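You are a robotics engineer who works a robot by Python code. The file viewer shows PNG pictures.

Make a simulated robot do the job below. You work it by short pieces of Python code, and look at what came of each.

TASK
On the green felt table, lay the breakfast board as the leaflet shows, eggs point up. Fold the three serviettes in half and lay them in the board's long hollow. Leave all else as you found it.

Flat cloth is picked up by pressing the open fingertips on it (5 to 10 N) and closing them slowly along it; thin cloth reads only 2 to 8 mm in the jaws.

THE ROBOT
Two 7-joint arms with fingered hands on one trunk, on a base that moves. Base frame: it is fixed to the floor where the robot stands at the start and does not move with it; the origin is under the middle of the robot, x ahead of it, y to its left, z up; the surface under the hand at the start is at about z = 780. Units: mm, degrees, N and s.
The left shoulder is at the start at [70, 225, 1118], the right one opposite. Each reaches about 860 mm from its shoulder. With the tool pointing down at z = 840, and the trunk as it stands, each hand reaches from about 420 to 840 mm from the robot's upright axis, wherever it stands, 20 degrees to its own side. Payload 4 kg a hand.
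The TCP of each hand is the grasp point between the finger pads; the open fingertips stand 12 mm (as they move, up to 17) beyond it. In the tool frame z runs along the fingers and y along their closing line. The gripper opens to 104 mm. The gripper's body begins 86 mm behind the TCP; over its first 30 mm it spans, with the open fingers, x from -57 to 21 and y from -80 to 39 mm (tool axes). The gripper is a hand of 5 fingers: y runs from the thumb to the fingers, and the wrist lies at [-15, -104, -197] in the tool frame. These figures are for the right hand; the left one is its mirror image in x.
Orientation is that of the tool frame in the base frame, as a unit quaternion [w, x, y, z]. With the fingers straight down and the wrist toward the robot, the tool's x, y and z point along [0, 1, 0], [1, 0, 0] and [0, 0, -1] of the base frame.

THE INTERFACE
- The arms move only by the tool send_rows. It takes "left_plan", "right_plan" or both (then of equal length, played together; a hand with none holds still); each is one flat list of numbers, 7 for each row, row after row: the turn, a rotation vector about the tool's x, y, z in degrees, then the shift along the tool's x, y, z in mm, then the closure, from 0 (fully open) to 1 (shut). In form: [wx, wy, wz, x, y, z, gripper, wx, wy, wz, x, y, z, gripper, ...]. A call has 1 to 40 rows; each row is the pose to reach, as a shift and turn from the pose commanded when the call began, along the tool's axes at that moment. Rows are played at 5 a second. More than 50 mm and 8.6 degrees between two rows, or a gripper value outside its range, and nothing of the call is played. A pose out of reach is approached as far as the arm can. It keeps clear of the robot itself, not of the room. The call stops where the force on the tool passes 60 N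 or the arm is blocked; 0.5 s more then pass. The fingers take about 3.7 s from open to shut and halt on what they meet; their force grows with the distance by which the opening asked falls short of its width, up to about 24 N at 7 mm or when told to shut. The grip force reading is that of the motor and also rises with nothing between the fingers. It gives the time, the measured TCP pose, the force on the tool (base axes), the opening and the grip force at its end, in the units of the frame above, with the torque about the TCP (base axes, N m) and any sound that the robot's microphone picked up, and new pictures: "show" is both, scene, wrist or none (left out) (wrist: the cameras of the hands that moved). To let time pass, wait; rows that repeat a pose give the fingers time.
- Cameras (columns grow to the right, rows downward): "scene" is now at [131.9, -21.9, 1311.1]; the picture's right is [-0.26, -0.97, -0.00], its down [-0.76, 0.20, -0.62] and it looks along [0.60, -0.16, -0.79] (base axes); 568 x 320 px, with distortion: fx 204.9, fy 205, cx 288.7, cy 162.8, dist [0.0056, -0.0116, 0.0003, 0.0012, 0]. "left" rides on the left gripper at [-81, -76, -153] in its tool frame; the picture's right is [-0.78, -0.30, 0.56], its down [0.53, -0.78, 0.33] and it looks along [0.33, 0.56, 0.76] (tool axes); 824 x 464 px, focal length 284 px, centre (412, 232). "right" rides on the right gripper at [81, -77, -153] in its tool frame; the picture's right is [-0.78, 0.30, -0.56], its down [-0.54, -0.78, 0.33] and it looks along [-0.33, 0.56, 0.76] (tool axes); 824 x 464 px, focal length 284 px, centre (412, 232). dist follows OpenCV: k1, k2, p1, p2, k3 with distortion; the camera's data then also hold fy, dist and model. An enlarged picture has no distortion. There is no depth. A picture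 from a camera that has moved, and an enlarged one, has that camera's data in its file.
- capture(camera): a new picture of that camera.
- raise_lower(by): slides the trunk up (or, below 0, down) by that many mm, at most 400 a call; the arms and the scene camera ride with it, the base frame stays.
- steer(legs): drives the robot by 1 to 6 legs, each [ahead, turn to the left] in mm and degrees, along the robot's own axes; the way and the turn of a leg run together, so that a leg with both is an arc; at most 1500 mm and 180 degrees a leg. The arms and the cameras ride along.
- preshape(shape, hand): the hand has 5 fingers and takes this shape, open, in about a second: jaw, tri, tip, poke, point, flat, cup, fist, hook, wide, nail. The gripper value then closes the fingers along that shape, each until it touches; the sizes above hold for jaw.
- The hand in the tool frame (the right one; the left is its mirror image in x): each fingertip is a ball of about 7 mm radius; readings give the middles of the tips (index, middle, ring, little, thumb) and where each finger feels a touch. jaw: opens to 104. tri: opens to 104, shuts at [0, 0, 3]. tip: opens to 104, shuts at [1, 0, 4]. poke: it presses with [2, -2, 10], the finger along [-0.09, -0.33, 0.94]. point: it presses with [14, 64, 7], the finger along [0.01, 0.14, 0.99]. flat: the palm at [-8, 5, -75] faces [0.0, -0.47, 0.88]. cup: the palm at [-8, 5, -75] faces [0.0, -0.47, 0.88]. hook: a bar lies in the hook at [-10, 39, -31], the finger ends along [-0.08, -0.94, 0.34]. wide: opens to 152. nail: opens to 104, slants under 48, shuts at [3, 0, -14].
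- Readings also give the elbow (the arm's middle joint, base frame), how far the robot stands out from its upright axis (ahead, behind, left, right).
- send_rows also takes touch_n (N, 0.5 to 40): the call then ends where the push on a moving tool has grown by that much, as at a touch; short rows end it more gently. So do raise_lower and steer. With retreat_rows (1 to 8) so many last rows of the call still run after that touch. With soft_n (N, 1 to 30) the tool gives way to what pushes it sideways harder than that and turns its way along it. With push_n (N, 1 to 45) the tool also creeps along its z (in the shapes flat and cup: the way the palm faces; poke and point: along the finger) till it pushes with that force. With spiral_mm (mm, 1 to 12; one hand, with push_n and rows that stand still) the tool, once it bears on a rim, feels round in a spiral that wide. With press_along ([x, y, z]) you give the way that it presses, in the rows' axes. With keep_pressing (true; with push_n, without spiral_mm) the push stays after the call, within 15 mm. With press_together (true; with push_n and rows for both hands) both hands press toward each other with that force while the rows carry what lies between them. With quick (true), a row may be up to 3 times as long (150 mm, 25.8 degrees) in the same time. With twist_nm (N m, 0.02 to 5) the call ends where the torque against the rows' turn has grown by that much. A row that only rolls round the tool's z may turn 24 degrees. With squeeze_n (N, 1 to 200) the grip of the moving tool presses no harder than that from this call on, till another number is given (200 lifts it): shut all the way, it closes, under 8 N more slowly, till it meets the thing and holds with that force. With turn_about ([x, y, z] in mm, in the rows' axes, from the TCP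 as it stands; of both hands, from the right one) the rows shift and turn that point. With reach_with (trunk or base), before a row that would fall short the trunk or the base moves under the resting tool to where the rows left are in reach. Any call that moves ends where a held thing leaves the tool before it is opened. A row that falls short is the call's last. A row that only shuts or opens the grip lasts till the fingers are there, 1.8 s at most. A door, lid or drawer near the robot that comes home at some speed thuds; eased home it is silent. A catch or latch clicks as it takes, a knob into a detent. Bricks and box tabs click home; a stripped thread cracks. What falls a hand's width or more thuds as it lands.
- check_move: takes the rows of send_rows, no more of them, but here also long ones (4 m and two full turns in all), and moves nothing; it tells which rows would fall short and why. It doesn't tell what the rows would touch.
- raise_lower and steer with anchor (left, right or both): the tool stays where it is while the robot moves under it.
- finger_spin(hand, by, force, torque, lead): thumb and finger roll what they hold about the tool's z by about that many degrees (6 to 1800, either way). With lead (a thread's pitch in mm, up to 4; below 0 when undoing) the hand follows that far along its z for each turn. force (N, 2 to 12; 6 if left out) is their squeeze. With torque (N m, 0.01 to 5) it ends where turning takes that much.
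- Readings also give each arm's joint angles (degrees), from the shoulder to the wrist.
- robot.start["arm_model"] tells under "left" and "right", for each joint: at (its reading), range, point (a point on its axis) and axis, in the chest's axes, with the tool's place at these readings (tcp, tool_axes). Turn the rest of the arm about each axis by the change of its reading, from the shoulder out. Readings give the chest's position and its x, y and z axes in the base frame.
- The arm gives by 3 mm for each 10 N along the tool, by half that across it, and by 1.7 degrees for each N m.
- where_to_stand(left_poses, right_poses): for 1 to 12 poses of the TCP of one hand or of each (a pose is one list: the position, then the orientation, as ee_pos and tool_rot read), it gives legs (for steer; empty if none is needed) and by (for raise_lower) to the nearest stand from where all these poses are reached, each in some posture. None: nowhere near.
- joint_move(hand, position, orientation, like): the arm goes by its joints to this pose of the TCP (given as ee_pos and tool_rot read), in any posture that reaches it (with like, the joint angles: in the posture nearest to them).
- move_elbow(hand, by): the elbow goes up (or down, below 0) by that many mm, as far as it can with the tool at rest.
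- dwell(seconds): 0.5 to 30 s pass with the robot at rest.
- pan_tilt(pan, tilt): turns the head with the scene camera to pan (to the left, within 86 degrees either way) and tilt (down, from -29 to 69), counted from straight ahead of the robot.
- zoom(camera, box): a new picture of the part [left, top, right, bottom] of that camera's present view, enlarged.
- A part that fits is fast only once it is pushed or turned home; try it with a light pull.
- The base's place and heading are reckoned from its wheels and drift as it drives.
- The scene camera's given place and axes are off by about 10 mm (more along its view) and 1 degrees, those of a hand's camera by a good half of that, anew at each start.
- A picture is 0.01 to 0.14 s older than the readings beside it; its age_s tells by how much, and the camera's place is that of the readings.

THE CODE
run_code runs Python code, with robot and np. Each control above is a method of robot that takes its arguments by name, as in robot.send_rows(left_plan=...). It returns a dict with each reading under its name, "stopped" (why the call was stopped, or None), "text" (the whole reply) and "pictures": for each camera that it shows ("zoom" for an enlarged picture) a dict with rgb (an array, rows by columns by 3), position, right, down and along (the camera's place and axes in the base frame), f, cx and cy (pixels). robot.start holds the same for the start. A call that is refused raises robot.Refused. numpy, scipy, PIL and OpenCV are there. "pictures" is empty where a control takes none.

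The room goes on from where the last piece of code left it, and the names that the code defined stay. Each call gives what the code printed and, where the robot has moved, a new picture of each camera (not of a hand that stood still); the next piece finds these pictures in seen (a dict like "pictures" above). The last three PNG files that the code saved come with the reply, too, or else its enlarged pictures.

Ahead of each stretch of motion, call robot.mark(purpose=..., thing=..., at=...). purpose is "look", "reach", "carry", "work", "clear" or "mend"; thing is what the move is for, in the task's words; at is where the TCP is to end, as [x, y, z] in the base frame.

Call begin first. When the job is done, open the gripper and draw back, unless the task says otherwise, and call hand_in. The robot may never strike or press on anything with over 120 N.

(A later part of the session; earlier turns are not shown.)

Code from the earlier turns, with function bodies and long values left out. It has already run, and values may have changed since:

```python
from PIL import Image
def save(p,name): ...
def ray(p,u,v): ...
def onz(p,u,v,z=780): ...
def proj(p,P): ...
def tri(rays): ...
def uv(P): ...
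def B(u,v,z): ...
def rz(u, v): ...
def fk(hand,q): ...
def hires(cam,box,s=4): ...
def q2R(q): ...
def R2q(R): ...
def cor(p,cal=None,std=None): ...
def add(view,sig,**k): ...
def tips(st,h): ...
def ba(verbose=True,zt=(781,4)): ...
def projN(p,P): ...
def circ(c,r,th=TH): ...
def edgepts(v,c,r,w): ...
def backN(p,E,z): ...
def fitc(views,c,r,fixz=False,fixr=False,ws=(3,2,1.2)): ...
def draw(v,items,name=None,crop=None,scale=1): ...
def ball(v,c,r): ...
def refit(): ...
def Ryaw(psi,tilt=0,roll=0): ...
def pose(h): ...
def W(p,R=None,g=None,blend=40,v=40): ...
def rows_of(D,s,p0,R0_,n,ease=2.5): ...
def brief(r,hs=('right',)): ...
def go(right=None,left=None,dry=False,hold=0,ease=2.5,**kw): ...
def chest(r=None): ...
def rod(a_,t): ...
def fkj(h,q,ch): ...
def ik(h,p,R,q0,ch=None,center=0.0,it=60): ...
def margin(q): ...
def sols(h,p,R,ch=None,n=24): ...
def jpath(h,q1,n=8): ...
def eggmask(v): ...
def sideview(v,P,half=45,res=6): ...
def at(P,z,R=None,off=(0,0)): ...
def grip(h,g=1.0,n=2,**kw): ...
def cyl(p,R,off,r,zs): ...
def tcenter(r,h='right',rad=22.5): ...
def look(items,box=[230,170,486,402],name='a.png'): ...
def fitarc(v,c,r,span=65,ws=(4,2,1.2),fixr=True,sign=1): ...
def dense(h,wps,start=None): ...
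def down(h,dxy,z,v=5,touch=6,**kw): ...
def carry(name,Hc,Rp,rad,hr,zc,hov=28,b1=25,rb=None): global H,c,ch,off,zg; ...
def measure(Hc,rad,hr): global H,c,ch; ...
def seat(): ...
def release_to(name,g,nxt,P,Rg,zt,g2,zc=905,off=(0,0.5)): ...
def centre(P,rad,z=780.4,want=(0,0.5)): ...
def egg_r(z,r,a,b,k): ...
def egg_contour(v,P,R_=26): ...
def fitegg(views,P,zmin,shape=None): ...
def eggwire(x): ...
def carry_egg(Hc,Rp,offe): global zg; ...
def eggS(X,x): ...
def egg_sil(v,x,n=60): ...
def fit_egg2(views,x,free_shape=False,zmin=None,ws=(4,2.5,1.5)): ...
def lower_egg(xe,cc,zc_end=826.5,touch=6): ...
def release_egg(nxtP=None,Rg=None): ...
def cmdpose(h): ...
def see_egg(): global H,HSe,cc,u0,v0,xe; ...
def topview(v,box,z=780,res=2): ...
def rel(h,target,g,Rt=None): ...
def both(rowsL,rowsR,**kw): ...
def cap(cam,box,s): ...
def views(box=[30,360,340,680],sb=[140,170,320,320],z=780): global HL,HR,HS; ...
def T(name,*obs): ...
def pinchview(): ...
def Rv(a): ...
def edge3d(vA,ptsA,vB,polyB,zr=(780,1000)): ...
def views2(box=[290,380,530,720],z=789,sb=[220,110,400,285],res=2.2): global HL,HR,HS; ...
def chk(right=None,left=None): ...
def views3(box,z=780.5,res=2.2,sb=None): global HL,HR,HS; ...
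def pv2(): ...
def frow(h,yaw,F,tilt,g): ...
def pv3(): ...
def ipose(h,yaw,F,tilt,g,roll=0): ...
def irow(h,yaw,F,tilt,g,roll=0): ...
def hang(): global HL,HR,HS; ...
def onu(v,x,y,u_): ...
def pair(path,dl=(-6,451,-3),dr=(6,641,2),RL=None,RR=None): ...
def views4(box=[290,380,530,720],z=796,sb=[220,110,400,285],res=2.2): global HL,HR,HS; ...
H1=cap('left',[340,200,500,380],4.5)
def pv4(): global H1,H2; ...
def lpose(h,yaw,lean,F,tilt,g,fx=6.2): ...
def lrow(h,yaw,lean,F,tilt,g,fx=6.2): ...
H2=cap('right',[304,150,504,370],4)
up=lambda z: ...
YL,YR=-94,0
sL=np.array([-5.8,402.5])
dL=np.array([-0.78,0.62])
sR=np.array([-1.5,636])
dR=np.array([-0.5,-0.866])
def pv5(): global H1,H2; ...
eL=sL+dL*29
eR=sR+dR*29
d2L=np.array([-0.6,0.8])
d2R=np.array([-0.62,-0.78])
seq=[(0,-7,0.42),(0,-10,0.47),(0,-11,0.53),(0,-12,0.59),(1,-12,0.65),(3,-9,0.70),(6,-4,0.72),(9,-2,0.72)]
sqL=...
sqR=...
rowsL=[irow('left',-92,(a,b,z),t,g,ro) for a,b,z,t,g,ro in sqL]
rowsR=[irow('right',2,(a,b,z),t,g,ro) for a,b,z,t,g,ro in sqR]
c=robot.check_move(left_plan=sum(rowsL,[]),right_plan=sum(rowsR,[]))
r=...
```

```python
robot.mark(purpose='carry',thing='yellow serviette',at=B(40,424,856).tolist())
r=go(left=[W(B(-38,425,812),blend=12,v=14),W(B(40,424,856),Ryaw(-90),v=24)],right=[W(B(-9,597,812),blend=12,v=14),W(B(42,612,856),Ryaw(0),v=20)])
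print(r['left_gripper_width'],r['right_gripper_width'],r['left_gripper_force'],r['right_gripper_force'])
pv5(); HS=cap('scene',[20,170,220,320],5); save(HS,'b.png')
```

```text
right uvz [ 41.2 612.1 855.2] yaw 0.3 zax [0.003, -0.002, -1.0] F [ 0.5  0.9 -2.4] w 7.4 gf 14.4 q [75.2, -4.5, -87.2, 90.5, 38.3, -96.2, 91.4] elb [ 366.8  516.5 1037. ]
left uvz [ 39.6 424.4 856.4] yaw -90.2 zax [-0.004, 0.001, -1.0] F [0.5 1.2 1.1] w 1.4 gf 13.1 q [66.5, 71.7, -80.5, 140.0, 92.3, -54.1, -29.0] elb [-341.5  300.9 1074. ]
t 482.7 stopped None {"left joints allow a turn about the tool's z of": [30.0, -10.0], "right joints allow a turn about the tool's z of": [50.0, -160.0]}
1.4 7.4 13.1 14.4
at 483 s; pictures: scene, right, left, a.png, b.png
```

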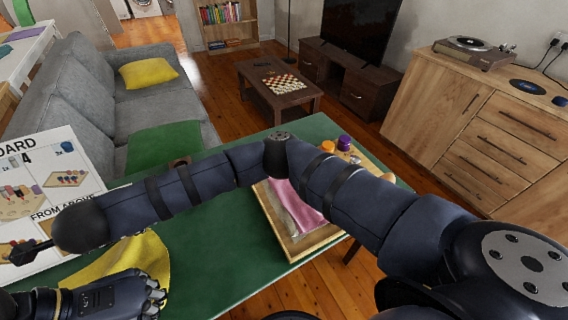

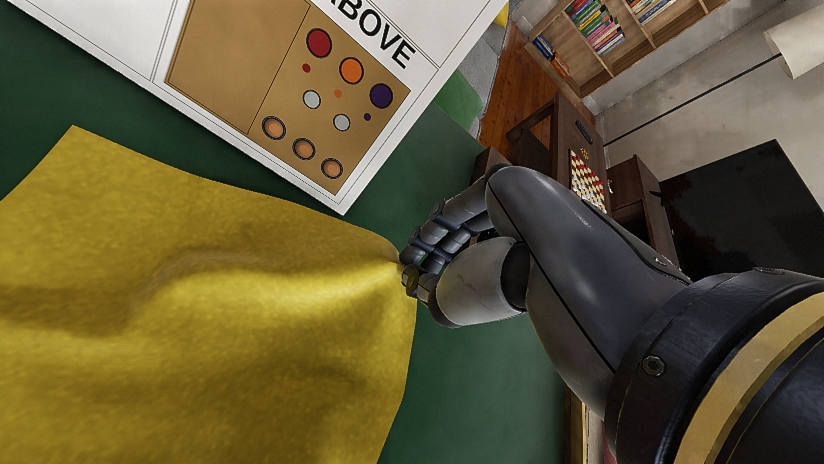

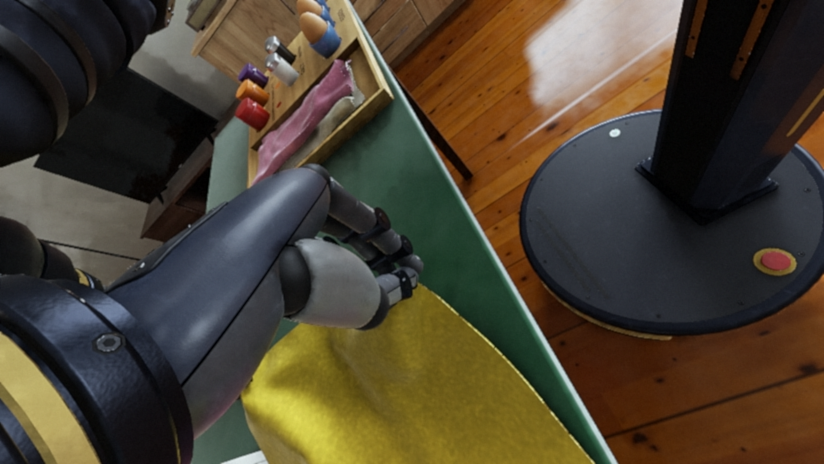

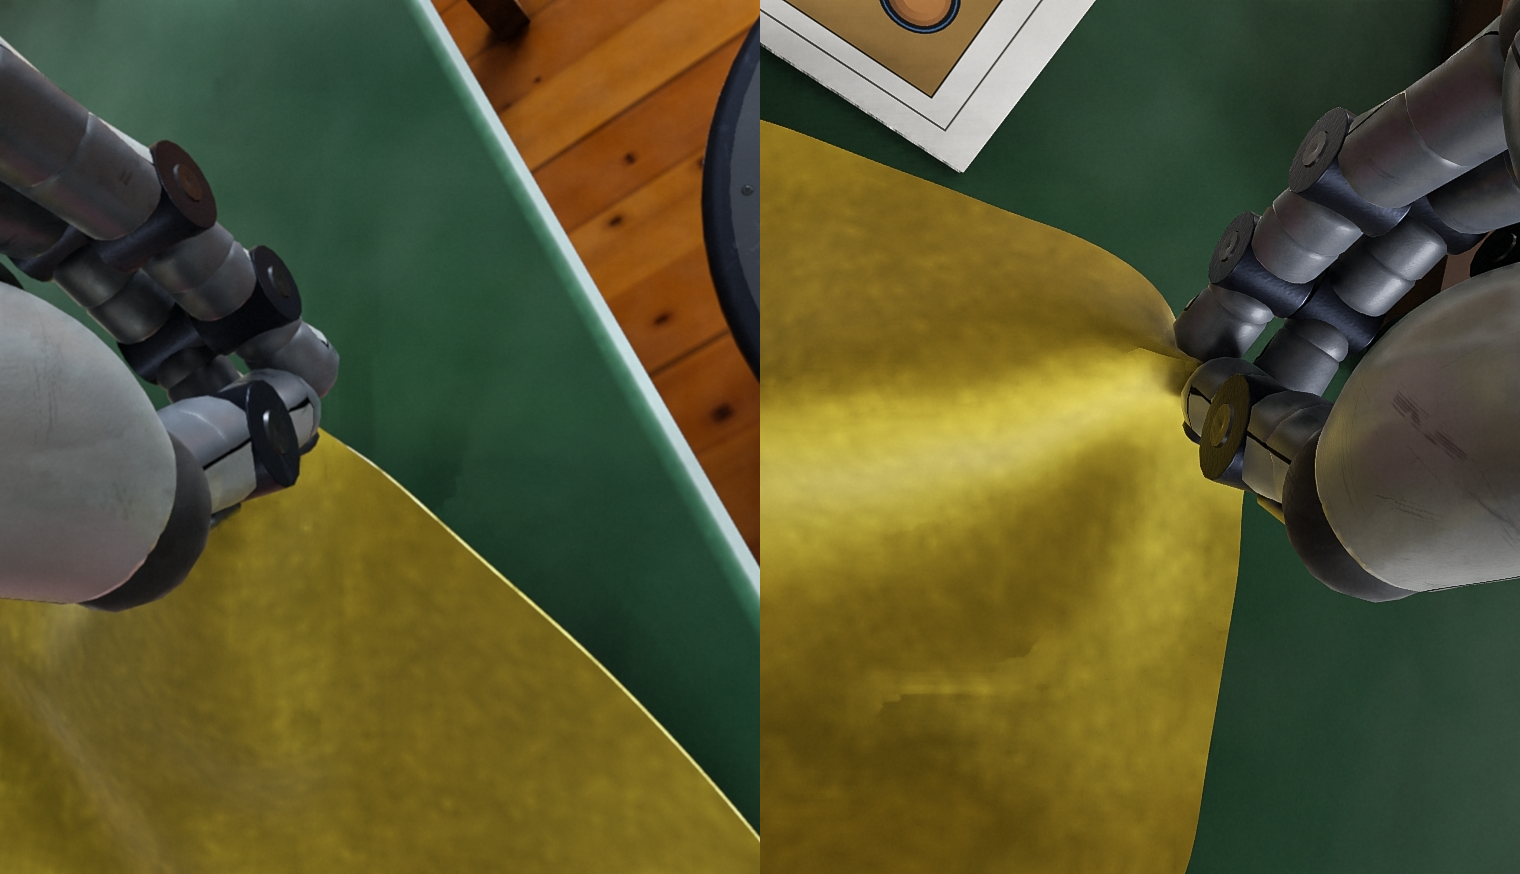

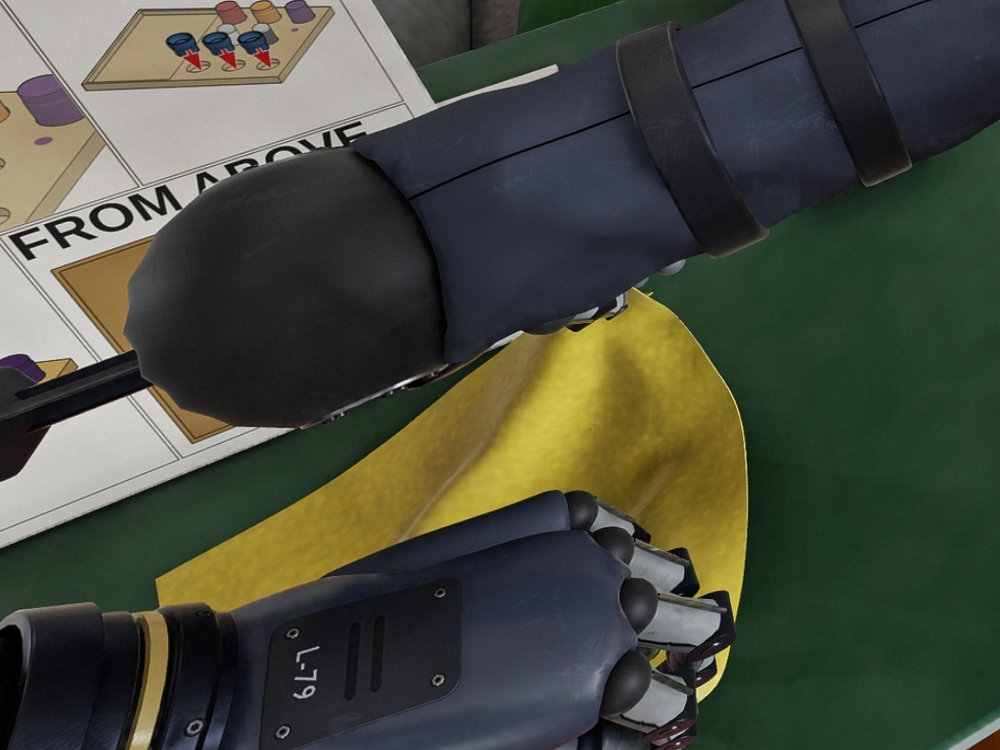

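```python
HS=cap('scene',[60,20,460,320],3); save(HS,'a.png')
HR=cap('right',[0,0,824,464],1); save(HR,'b.png')
HL=cap('left',[0,0,824,464],1); save(HL,'c.png')
for h in ('left','right'): print(h,uv(pose(h)[0]))
```

```text
left [ 39.6 424.4 856.4]
right [ 41.2 612.1 855.2]
at 483 s; pictures: a.png, b.png, c.png
```

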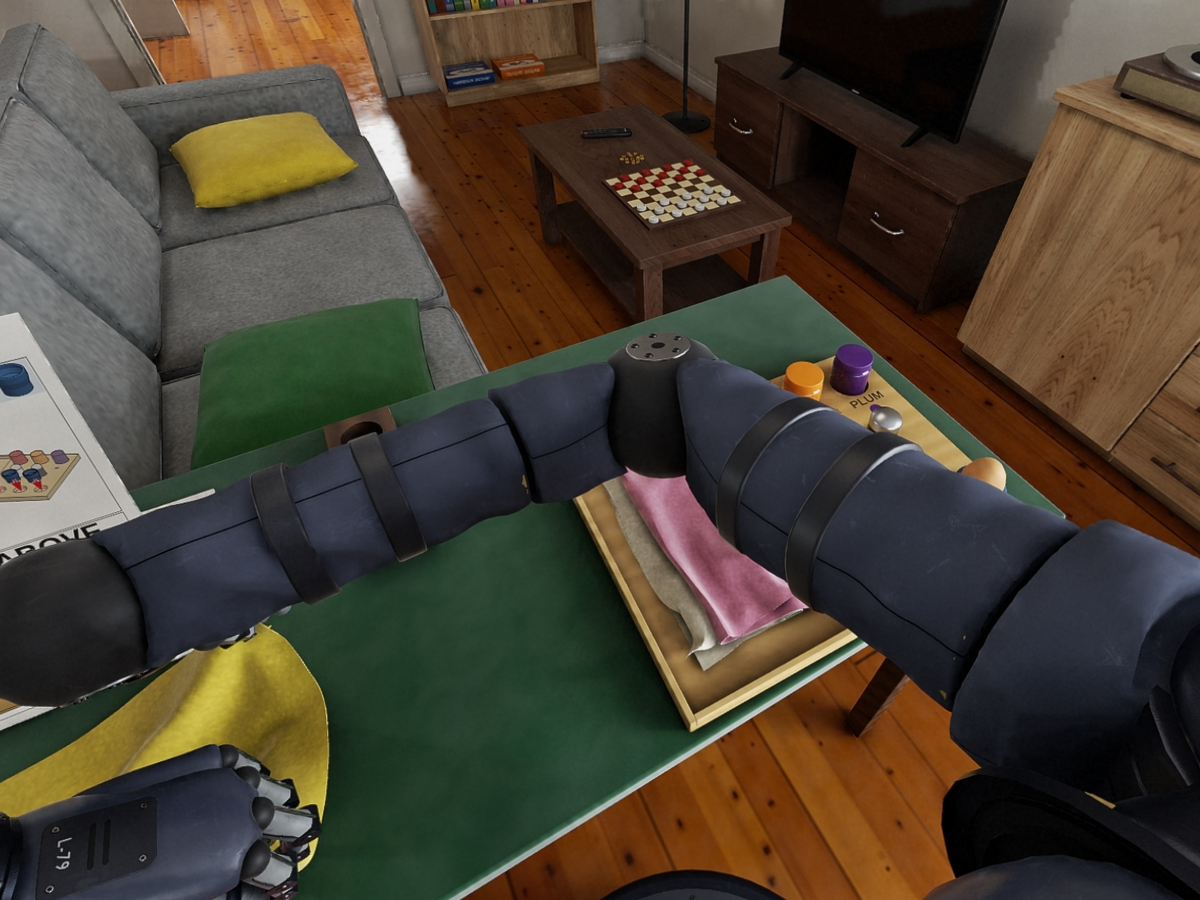

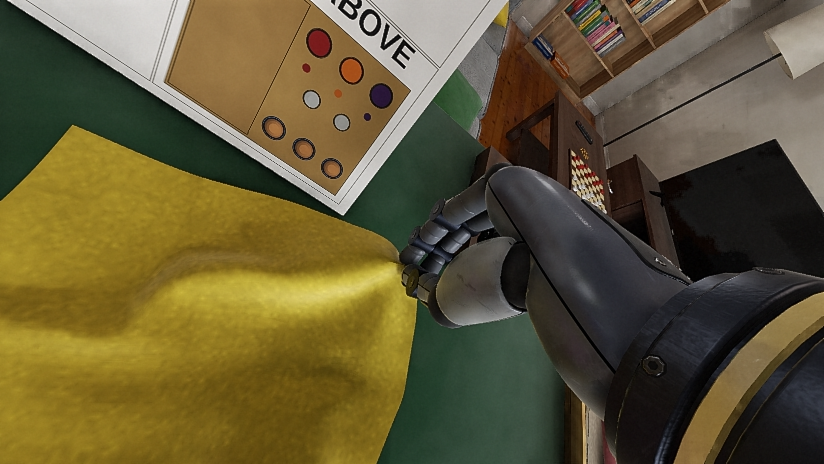

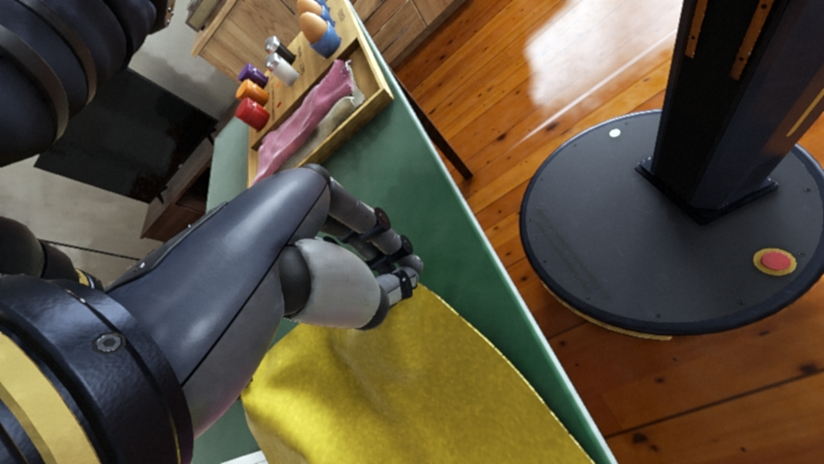

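```python
robot.mark(purpose="carry",thing="yellow serviette",at=[float(x) for x in B(440,638,1068)])
r=go(left=[W(B(190,424,945),blend=60,v=36),W(B(245,428,1072),blend=40,v=36),W(B(330,438,1082),blend=40,v=30),W(B(440,440,1072),v=24)],
     right=[W(B(192,615,942),blend=60,v=36),W(B(245,623,1068),blend=40,v=36),W(B(330,635,1078),blend=40,v=30),W(B(440,638,1068),v=24)],hold=2)
hang()
```

```text
right uvz [ 440.6  638.1 1067.4] yaw -0.2 zax [0.003, 0.0, -1.0] F [-0.4  0.5 -1.8] w 7.4 gf 14.3 q [93.4, 60.8, -65.4, 117.7, 73.1, -93.1, 54.0] elb [ 693.9  381.6 1138. ]
left uvz [ 440.7  440.  1072.4] yaw -90.1 zax [0.002, -0.002, -1.0] F [1.9 0.3 1. ] w 1.6 gf 13.3 q [111.6, -8.1, -82.1, 91.2, 104.2, -57.5, 12.3] elb [  29.3  493.4 1241. ]
t 487.2 stopped None {'left_mean force': [0.61, -1.94, 1.26], 'right_mean force': [0.41, 0.31, -1.42], "left joints allow a turn about the tool's z of": [40.0, -50.0], "right joints allow a turn about the tool's z of": [140.0, -200.0]}
at 489 s; pictures: scene, right, left, a.png, b.png, c.png
```

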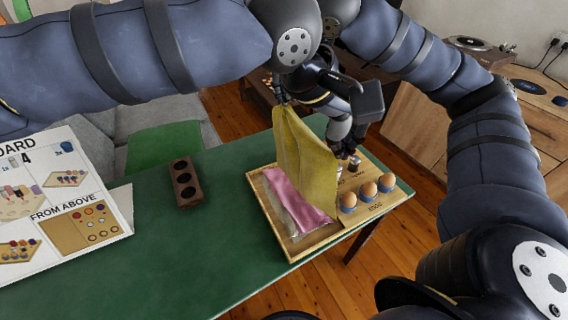

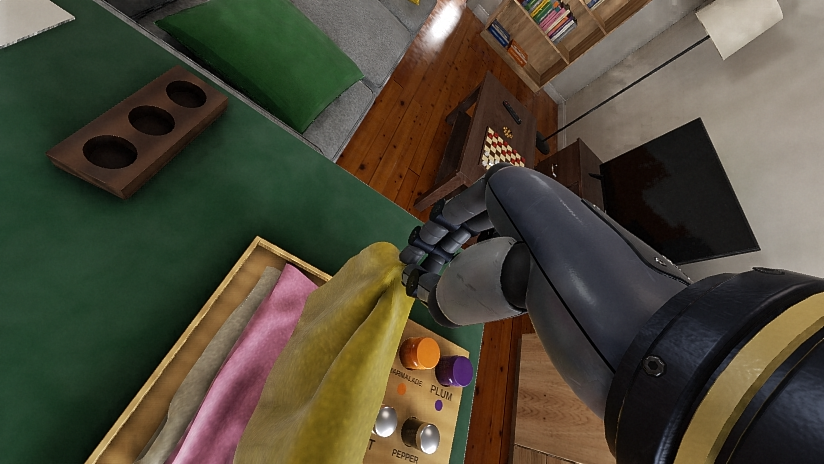

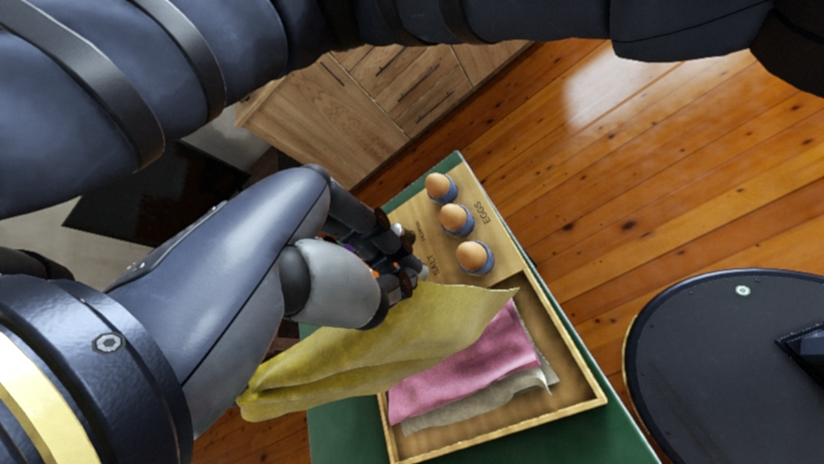

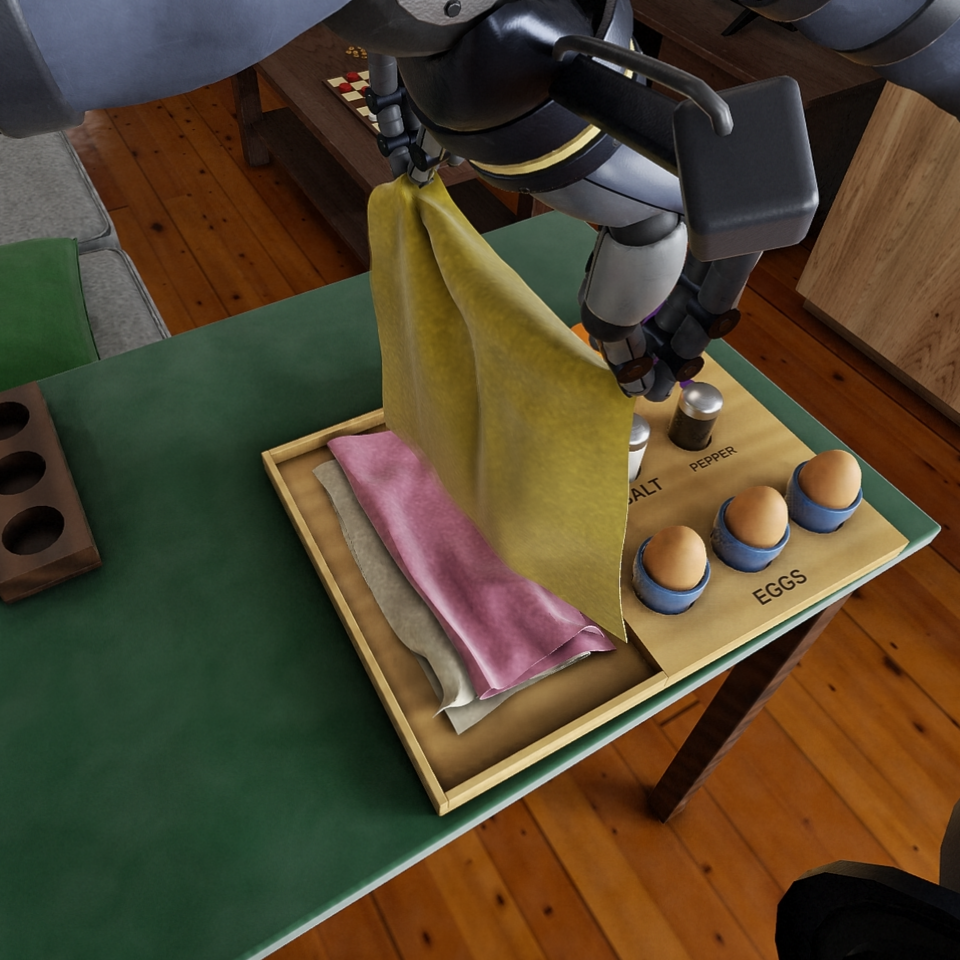

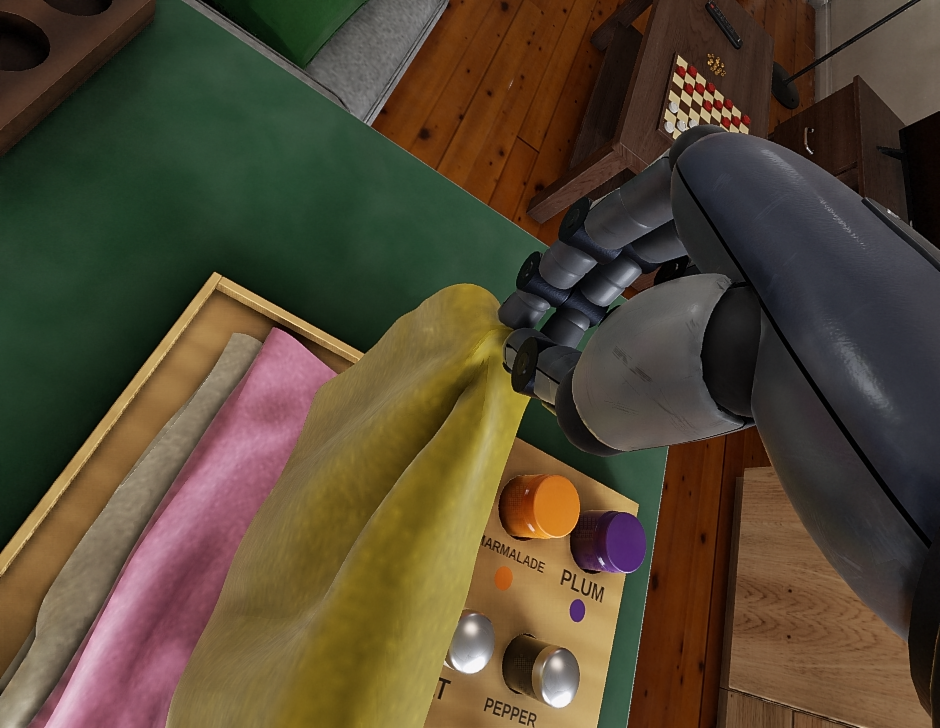

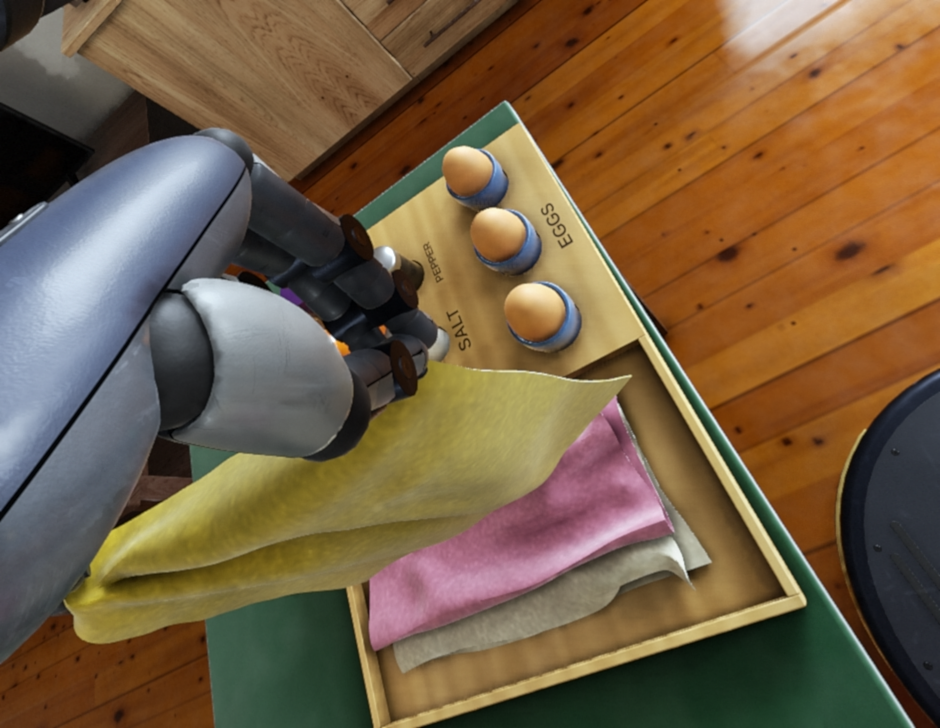

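```python
T('near bottom',(HS,626,641),(HL,631,376))
T('far bottom',(HS,387,429),(HR,316,397))
T('far shoulder',(HS,370,200),(HR,450,286))
T('far shoulder L',(HS,370,200),(HL,85,640))
T('pink far-left',(HS,328,442),(HR,273,328),(HL,374,650))
T('pink near-left',(HS,482,698),(HL,673,532))
T('pink near-right',(HS,615,649),(HL,617,397))
T('hollow far-left outer',(HS,262,453),(HR,216,273))
T('hollow near-left outer',(HS,443,795),(HL,805,597))
Z=cap('scene',[255,150,345,230],8); save(Z,'a.png')
Z2=cap('right',[230,230,420,464],4); save(Z2,'b.png')
Z3=cap('left',[220,260,560,440],3); save(Z3,'c.png')
```

```text
near bottom [462.9 408.  856.9] [1.8 1.8]
far bottom [422.3 651.8 833.4] [3.1 3.1]
far shoulder [ 415.2  657.6 1042.3] [0.3 0.3]
far shoulder L [ 422.2  670.9 1035.1] [2.1 2.1]
pink far-left [382.5 688.4 800.5] [0.9 1.  1.7]
pink near-left [381.7 440.9 796.6] [0.6 0.6]
pink near-right [468.8 423.8 817.2] [3.8 3.8]
hollow far-left outer [330.  704.7 799.1] [0.6 0.6]
hollow near-left outer [328.4 394.2 810.1] [3.9 3.9]
at 489 s; pictures: a.png, b.png, c.png
```

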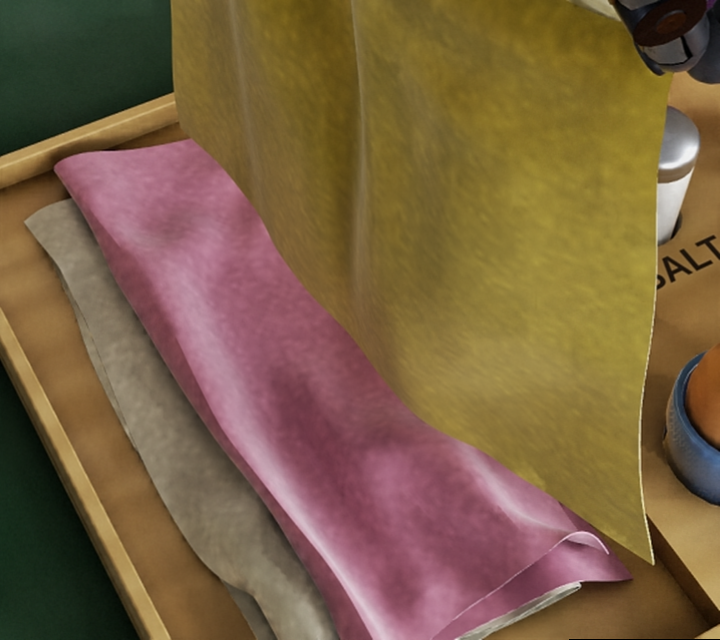

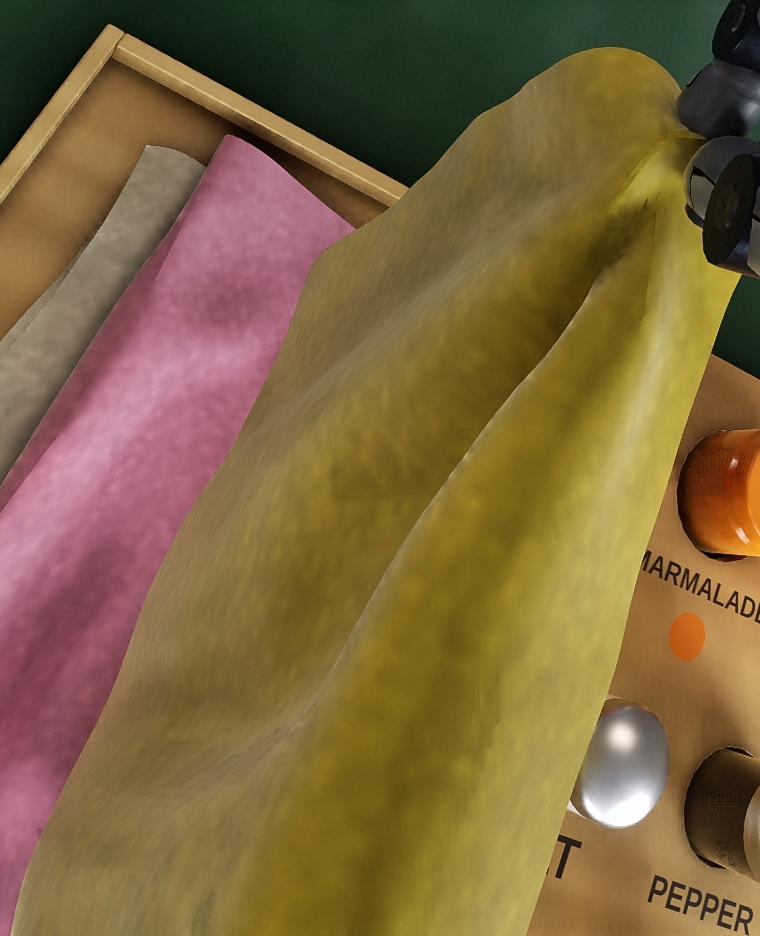

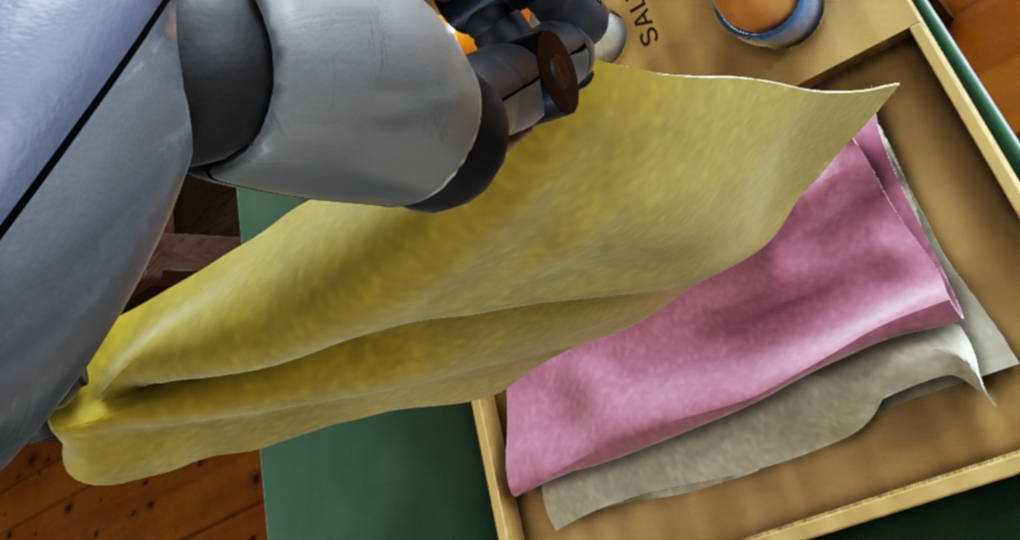

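```python
robot.mark(purpose="carry",thing="yellow serviette",at=[float(x) for x in B(481,647,1050)])
r=go(left=[W(B(451,449,1040),v=12)],right=[W(B(481,647,1050),v=12)],hold=3)
hang()
```

```text
right uvz [ 481.8  647.9 1049.5] yaw -0.2 zax [0.003, 0.0, -1.0] F [-1.8  1.2  0.1] w 7.4 gf 14.3 q [89.7, 66.6, -65.3, 115.9, 72.5, -87.8, 47.5] elb [ 710.9  353.  1128. ]
left uvz [ 451.4  449.4 1039.9] yaw -90.1 zax [0.002, -0.002, -1.0] F [0.7 1.3 0.9] w 1.6 gf 14.3 q [110.9, -9.6, -87.4, 90.0, 104.0, -52.4, 11.1] elb [  37.3  494.5 1236. ]
t 491.0 stopped None {'left_mean force': [0.94, -1.13, 0.93], 'right_mean force': [1.51, 1.08, 0.15], "left joints allow a turn about the tool's z of": [50.0, -40.0], "right joints allow a turn about the tool's z of": [150.0, -190.0]}
at 491 s; pictures: scene, right, left, a.png, b.png, c.png
```

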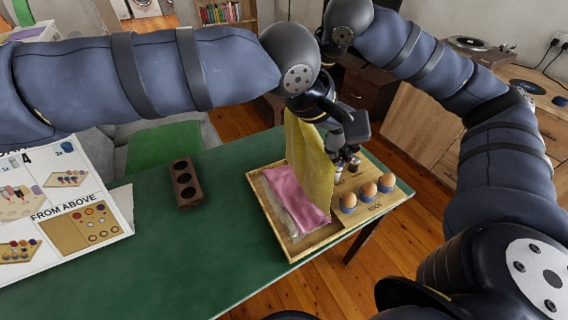

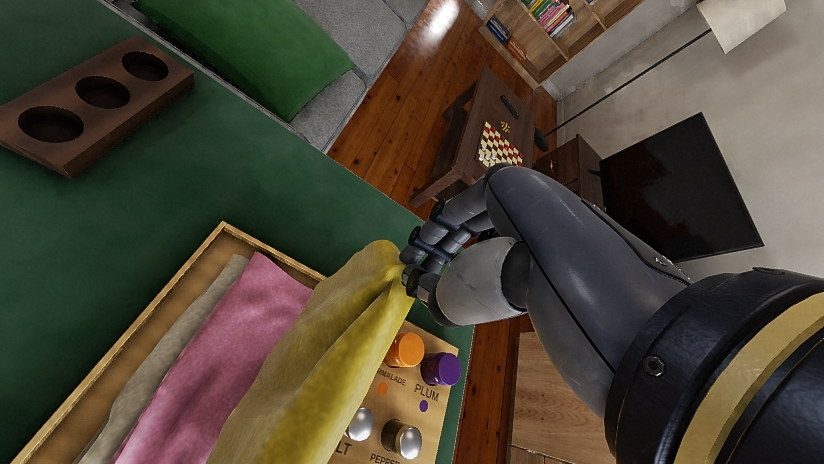

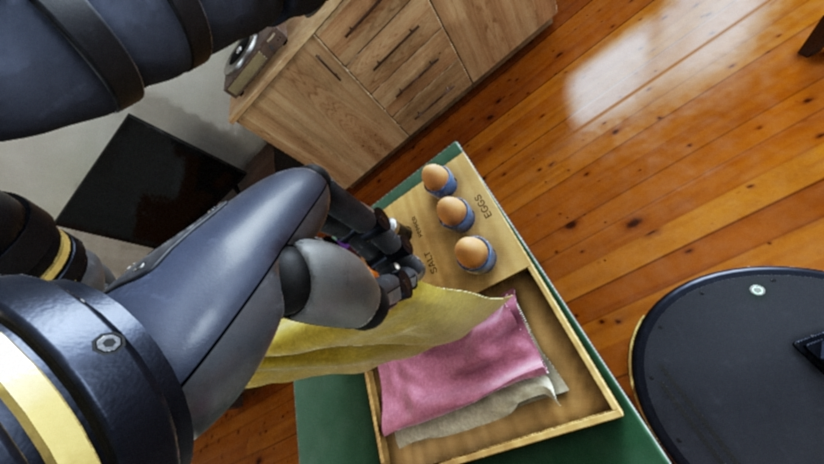

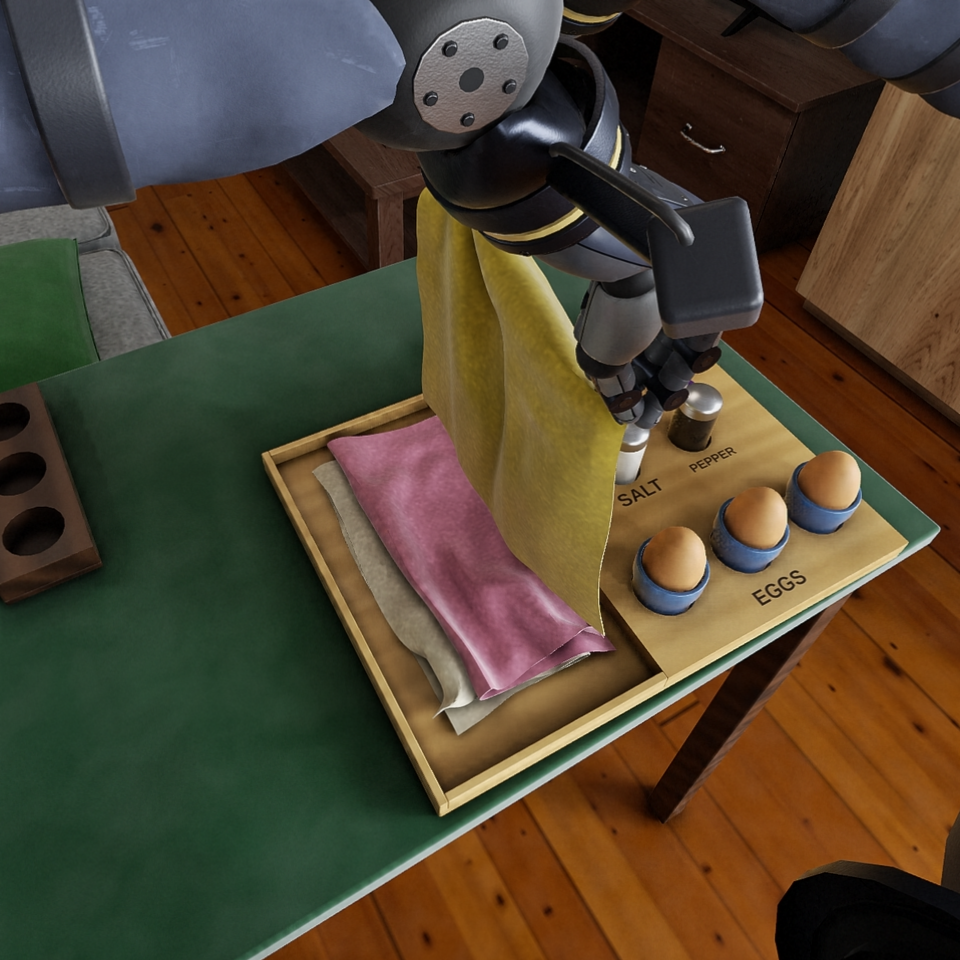

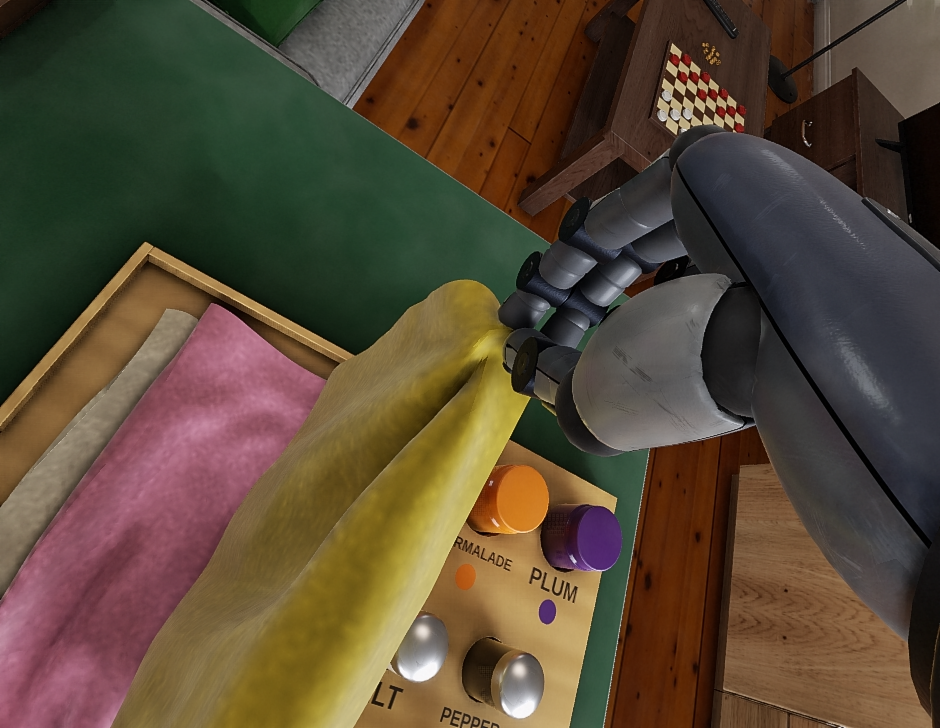

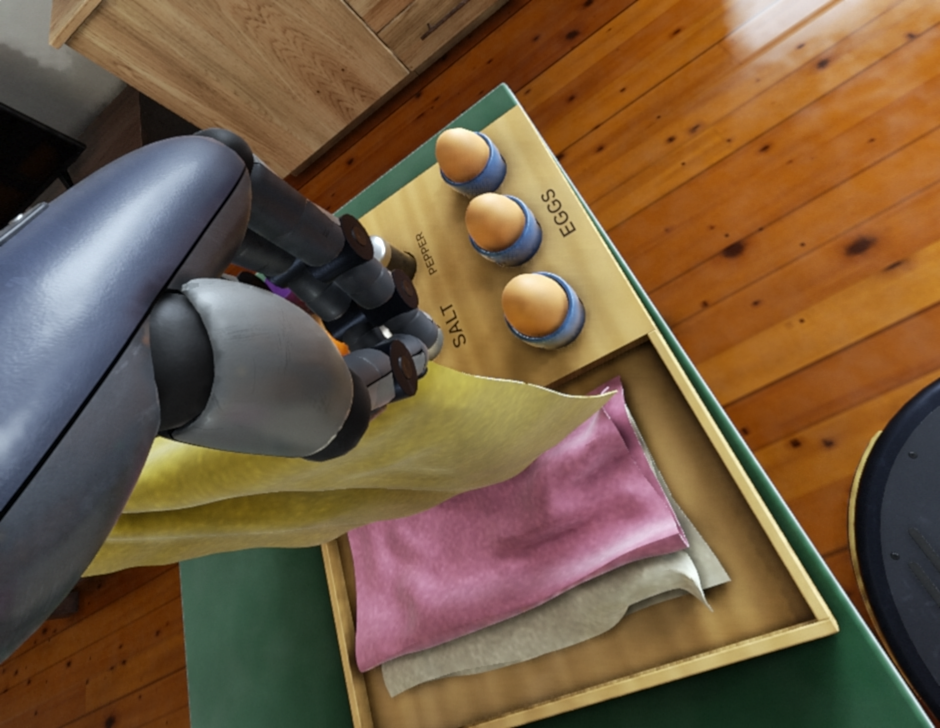

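```python
T('near bottom',(HS,604,636),(HL,617,392))
T('far bottom',(HS,424,398),(HR,330,375))
T('pink near-right',(HS,615,649),(HL,621,377))
T('pink near-left',(HS,482,698),(HL,688,547))
T('hollow near-right',(HS,665,676),(HL,648,334))
for z in (800,810,820,830): print(z, uv(onz(cor(HS),604,636,z)), uv(onz(cor(HL),617,392,z)), '| far', uv(onz(cor(HS),424,398,z)),uv(onz(cor(HR),330,375,z)), '| mid', uv(onz(cor(HS),507,545,z)),uv(onz(cor(HL),518,474,z)))
Image.fromarray(np.hstack([topview(v,[290,380,530,720],z=812,res=2.2) for v in (HS,HR,HL)])).save('b.png')
```

```text
near bottom [470.3 430.1 820. ] [1.3 1.3]
far bottom [465.5 674.2 827.2] [0.6 0.6]
pink near-right [485.3 428.  790. ] [1.7 1.7]
pink near-left [381.2 440.2 799.6] [0.7 0.7]
hollow near-right [504.4 397.4 786.2] [0.5 0.5]
800 [478.7 437.7 800. ] [476.2 432.4 800. ] | far [477.5 696.9 800. ] [470.7 681.5 800. ] | mid [459.5 533.1 800. ] [457.5 519.2 800. ]
810 [474.1 434.4 810. ] [473.7 430.8 810. ] | far [472.9 688.7 810. ] [469.  678.7 810. ] | mid [455.2 528.  810. ] [455.4 515.3 810. ]
820 [469.4 431.1 820. ] [471.1 429.2 820. ] | far [468.3 680.4 820. ] [467.3 675.9 820. ] | mid [451.  522.9 820. ] [453.3 511.5 820. ]
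830 [464.8 427.8 830. ] [468.5 427.5 830. ] | far [463.7 672.2 830. ] [465.6 673.2 830. ] | mid [446.7 517.8 830. ] [451.2 507.6 830. ]
at 491 s; pictures: b.png
```

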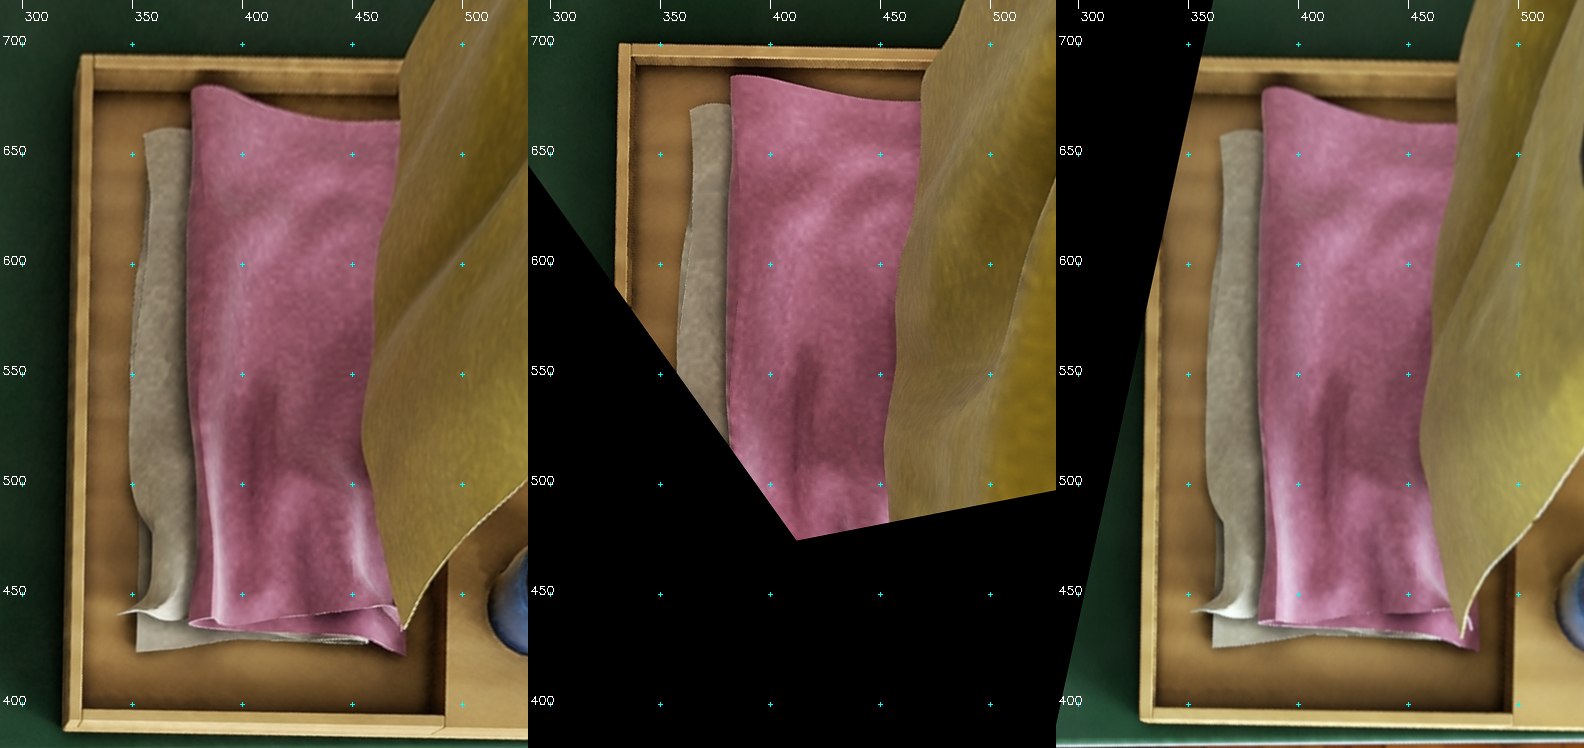

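```python
robot.mark(purpose="work",thing="yellow serviette (fold in half)",at=[float(x) for x in B(362,647,897)])
r=go(left=[W(B(455,449,1017),blend=10,v=10),W(B(338,449,896),v=14)],
     right=[W(B(484,647,1021),blend=10,v=10),W(B(360,647,899),v=14)],hold=2)
views4()
```

```text
right uvz [360.2 647.3 898.1] yaw -0.2 zax [0.003, 0.0, -1.0] F [-0.4 -0.9 -1.6] w 7.4 gf 14.6 q [75.7, 51.2, -77.9, 121.9, 48.0, -83.1, 71.1] elb [ 658.5  420.8 1069. ]
left uvz [338.  448.8 896.4] yaw -90.1 zax [0.002, -0.002, -1.0] F [0.7 1.5 2.7] w 1.6 gf 14.2 q [94.8, 8.7, -98.9, 114.4, 79.1, -44.9, 19.9] elb [ -68.9  519.9 1144. ]
t 495.2 stopped None {'left_mean force': [1.14, -1.2, 2.45], 'right_mean force': [-1.04, 0.34, -2.03], "left joints allow a turn about the tool's z of": [50.0, -110.0], "right joints allow a turn about the tool's z of": [110.0, -220.0]}
at 497 s; pictures: scene, right, left, a.png, b.png
```

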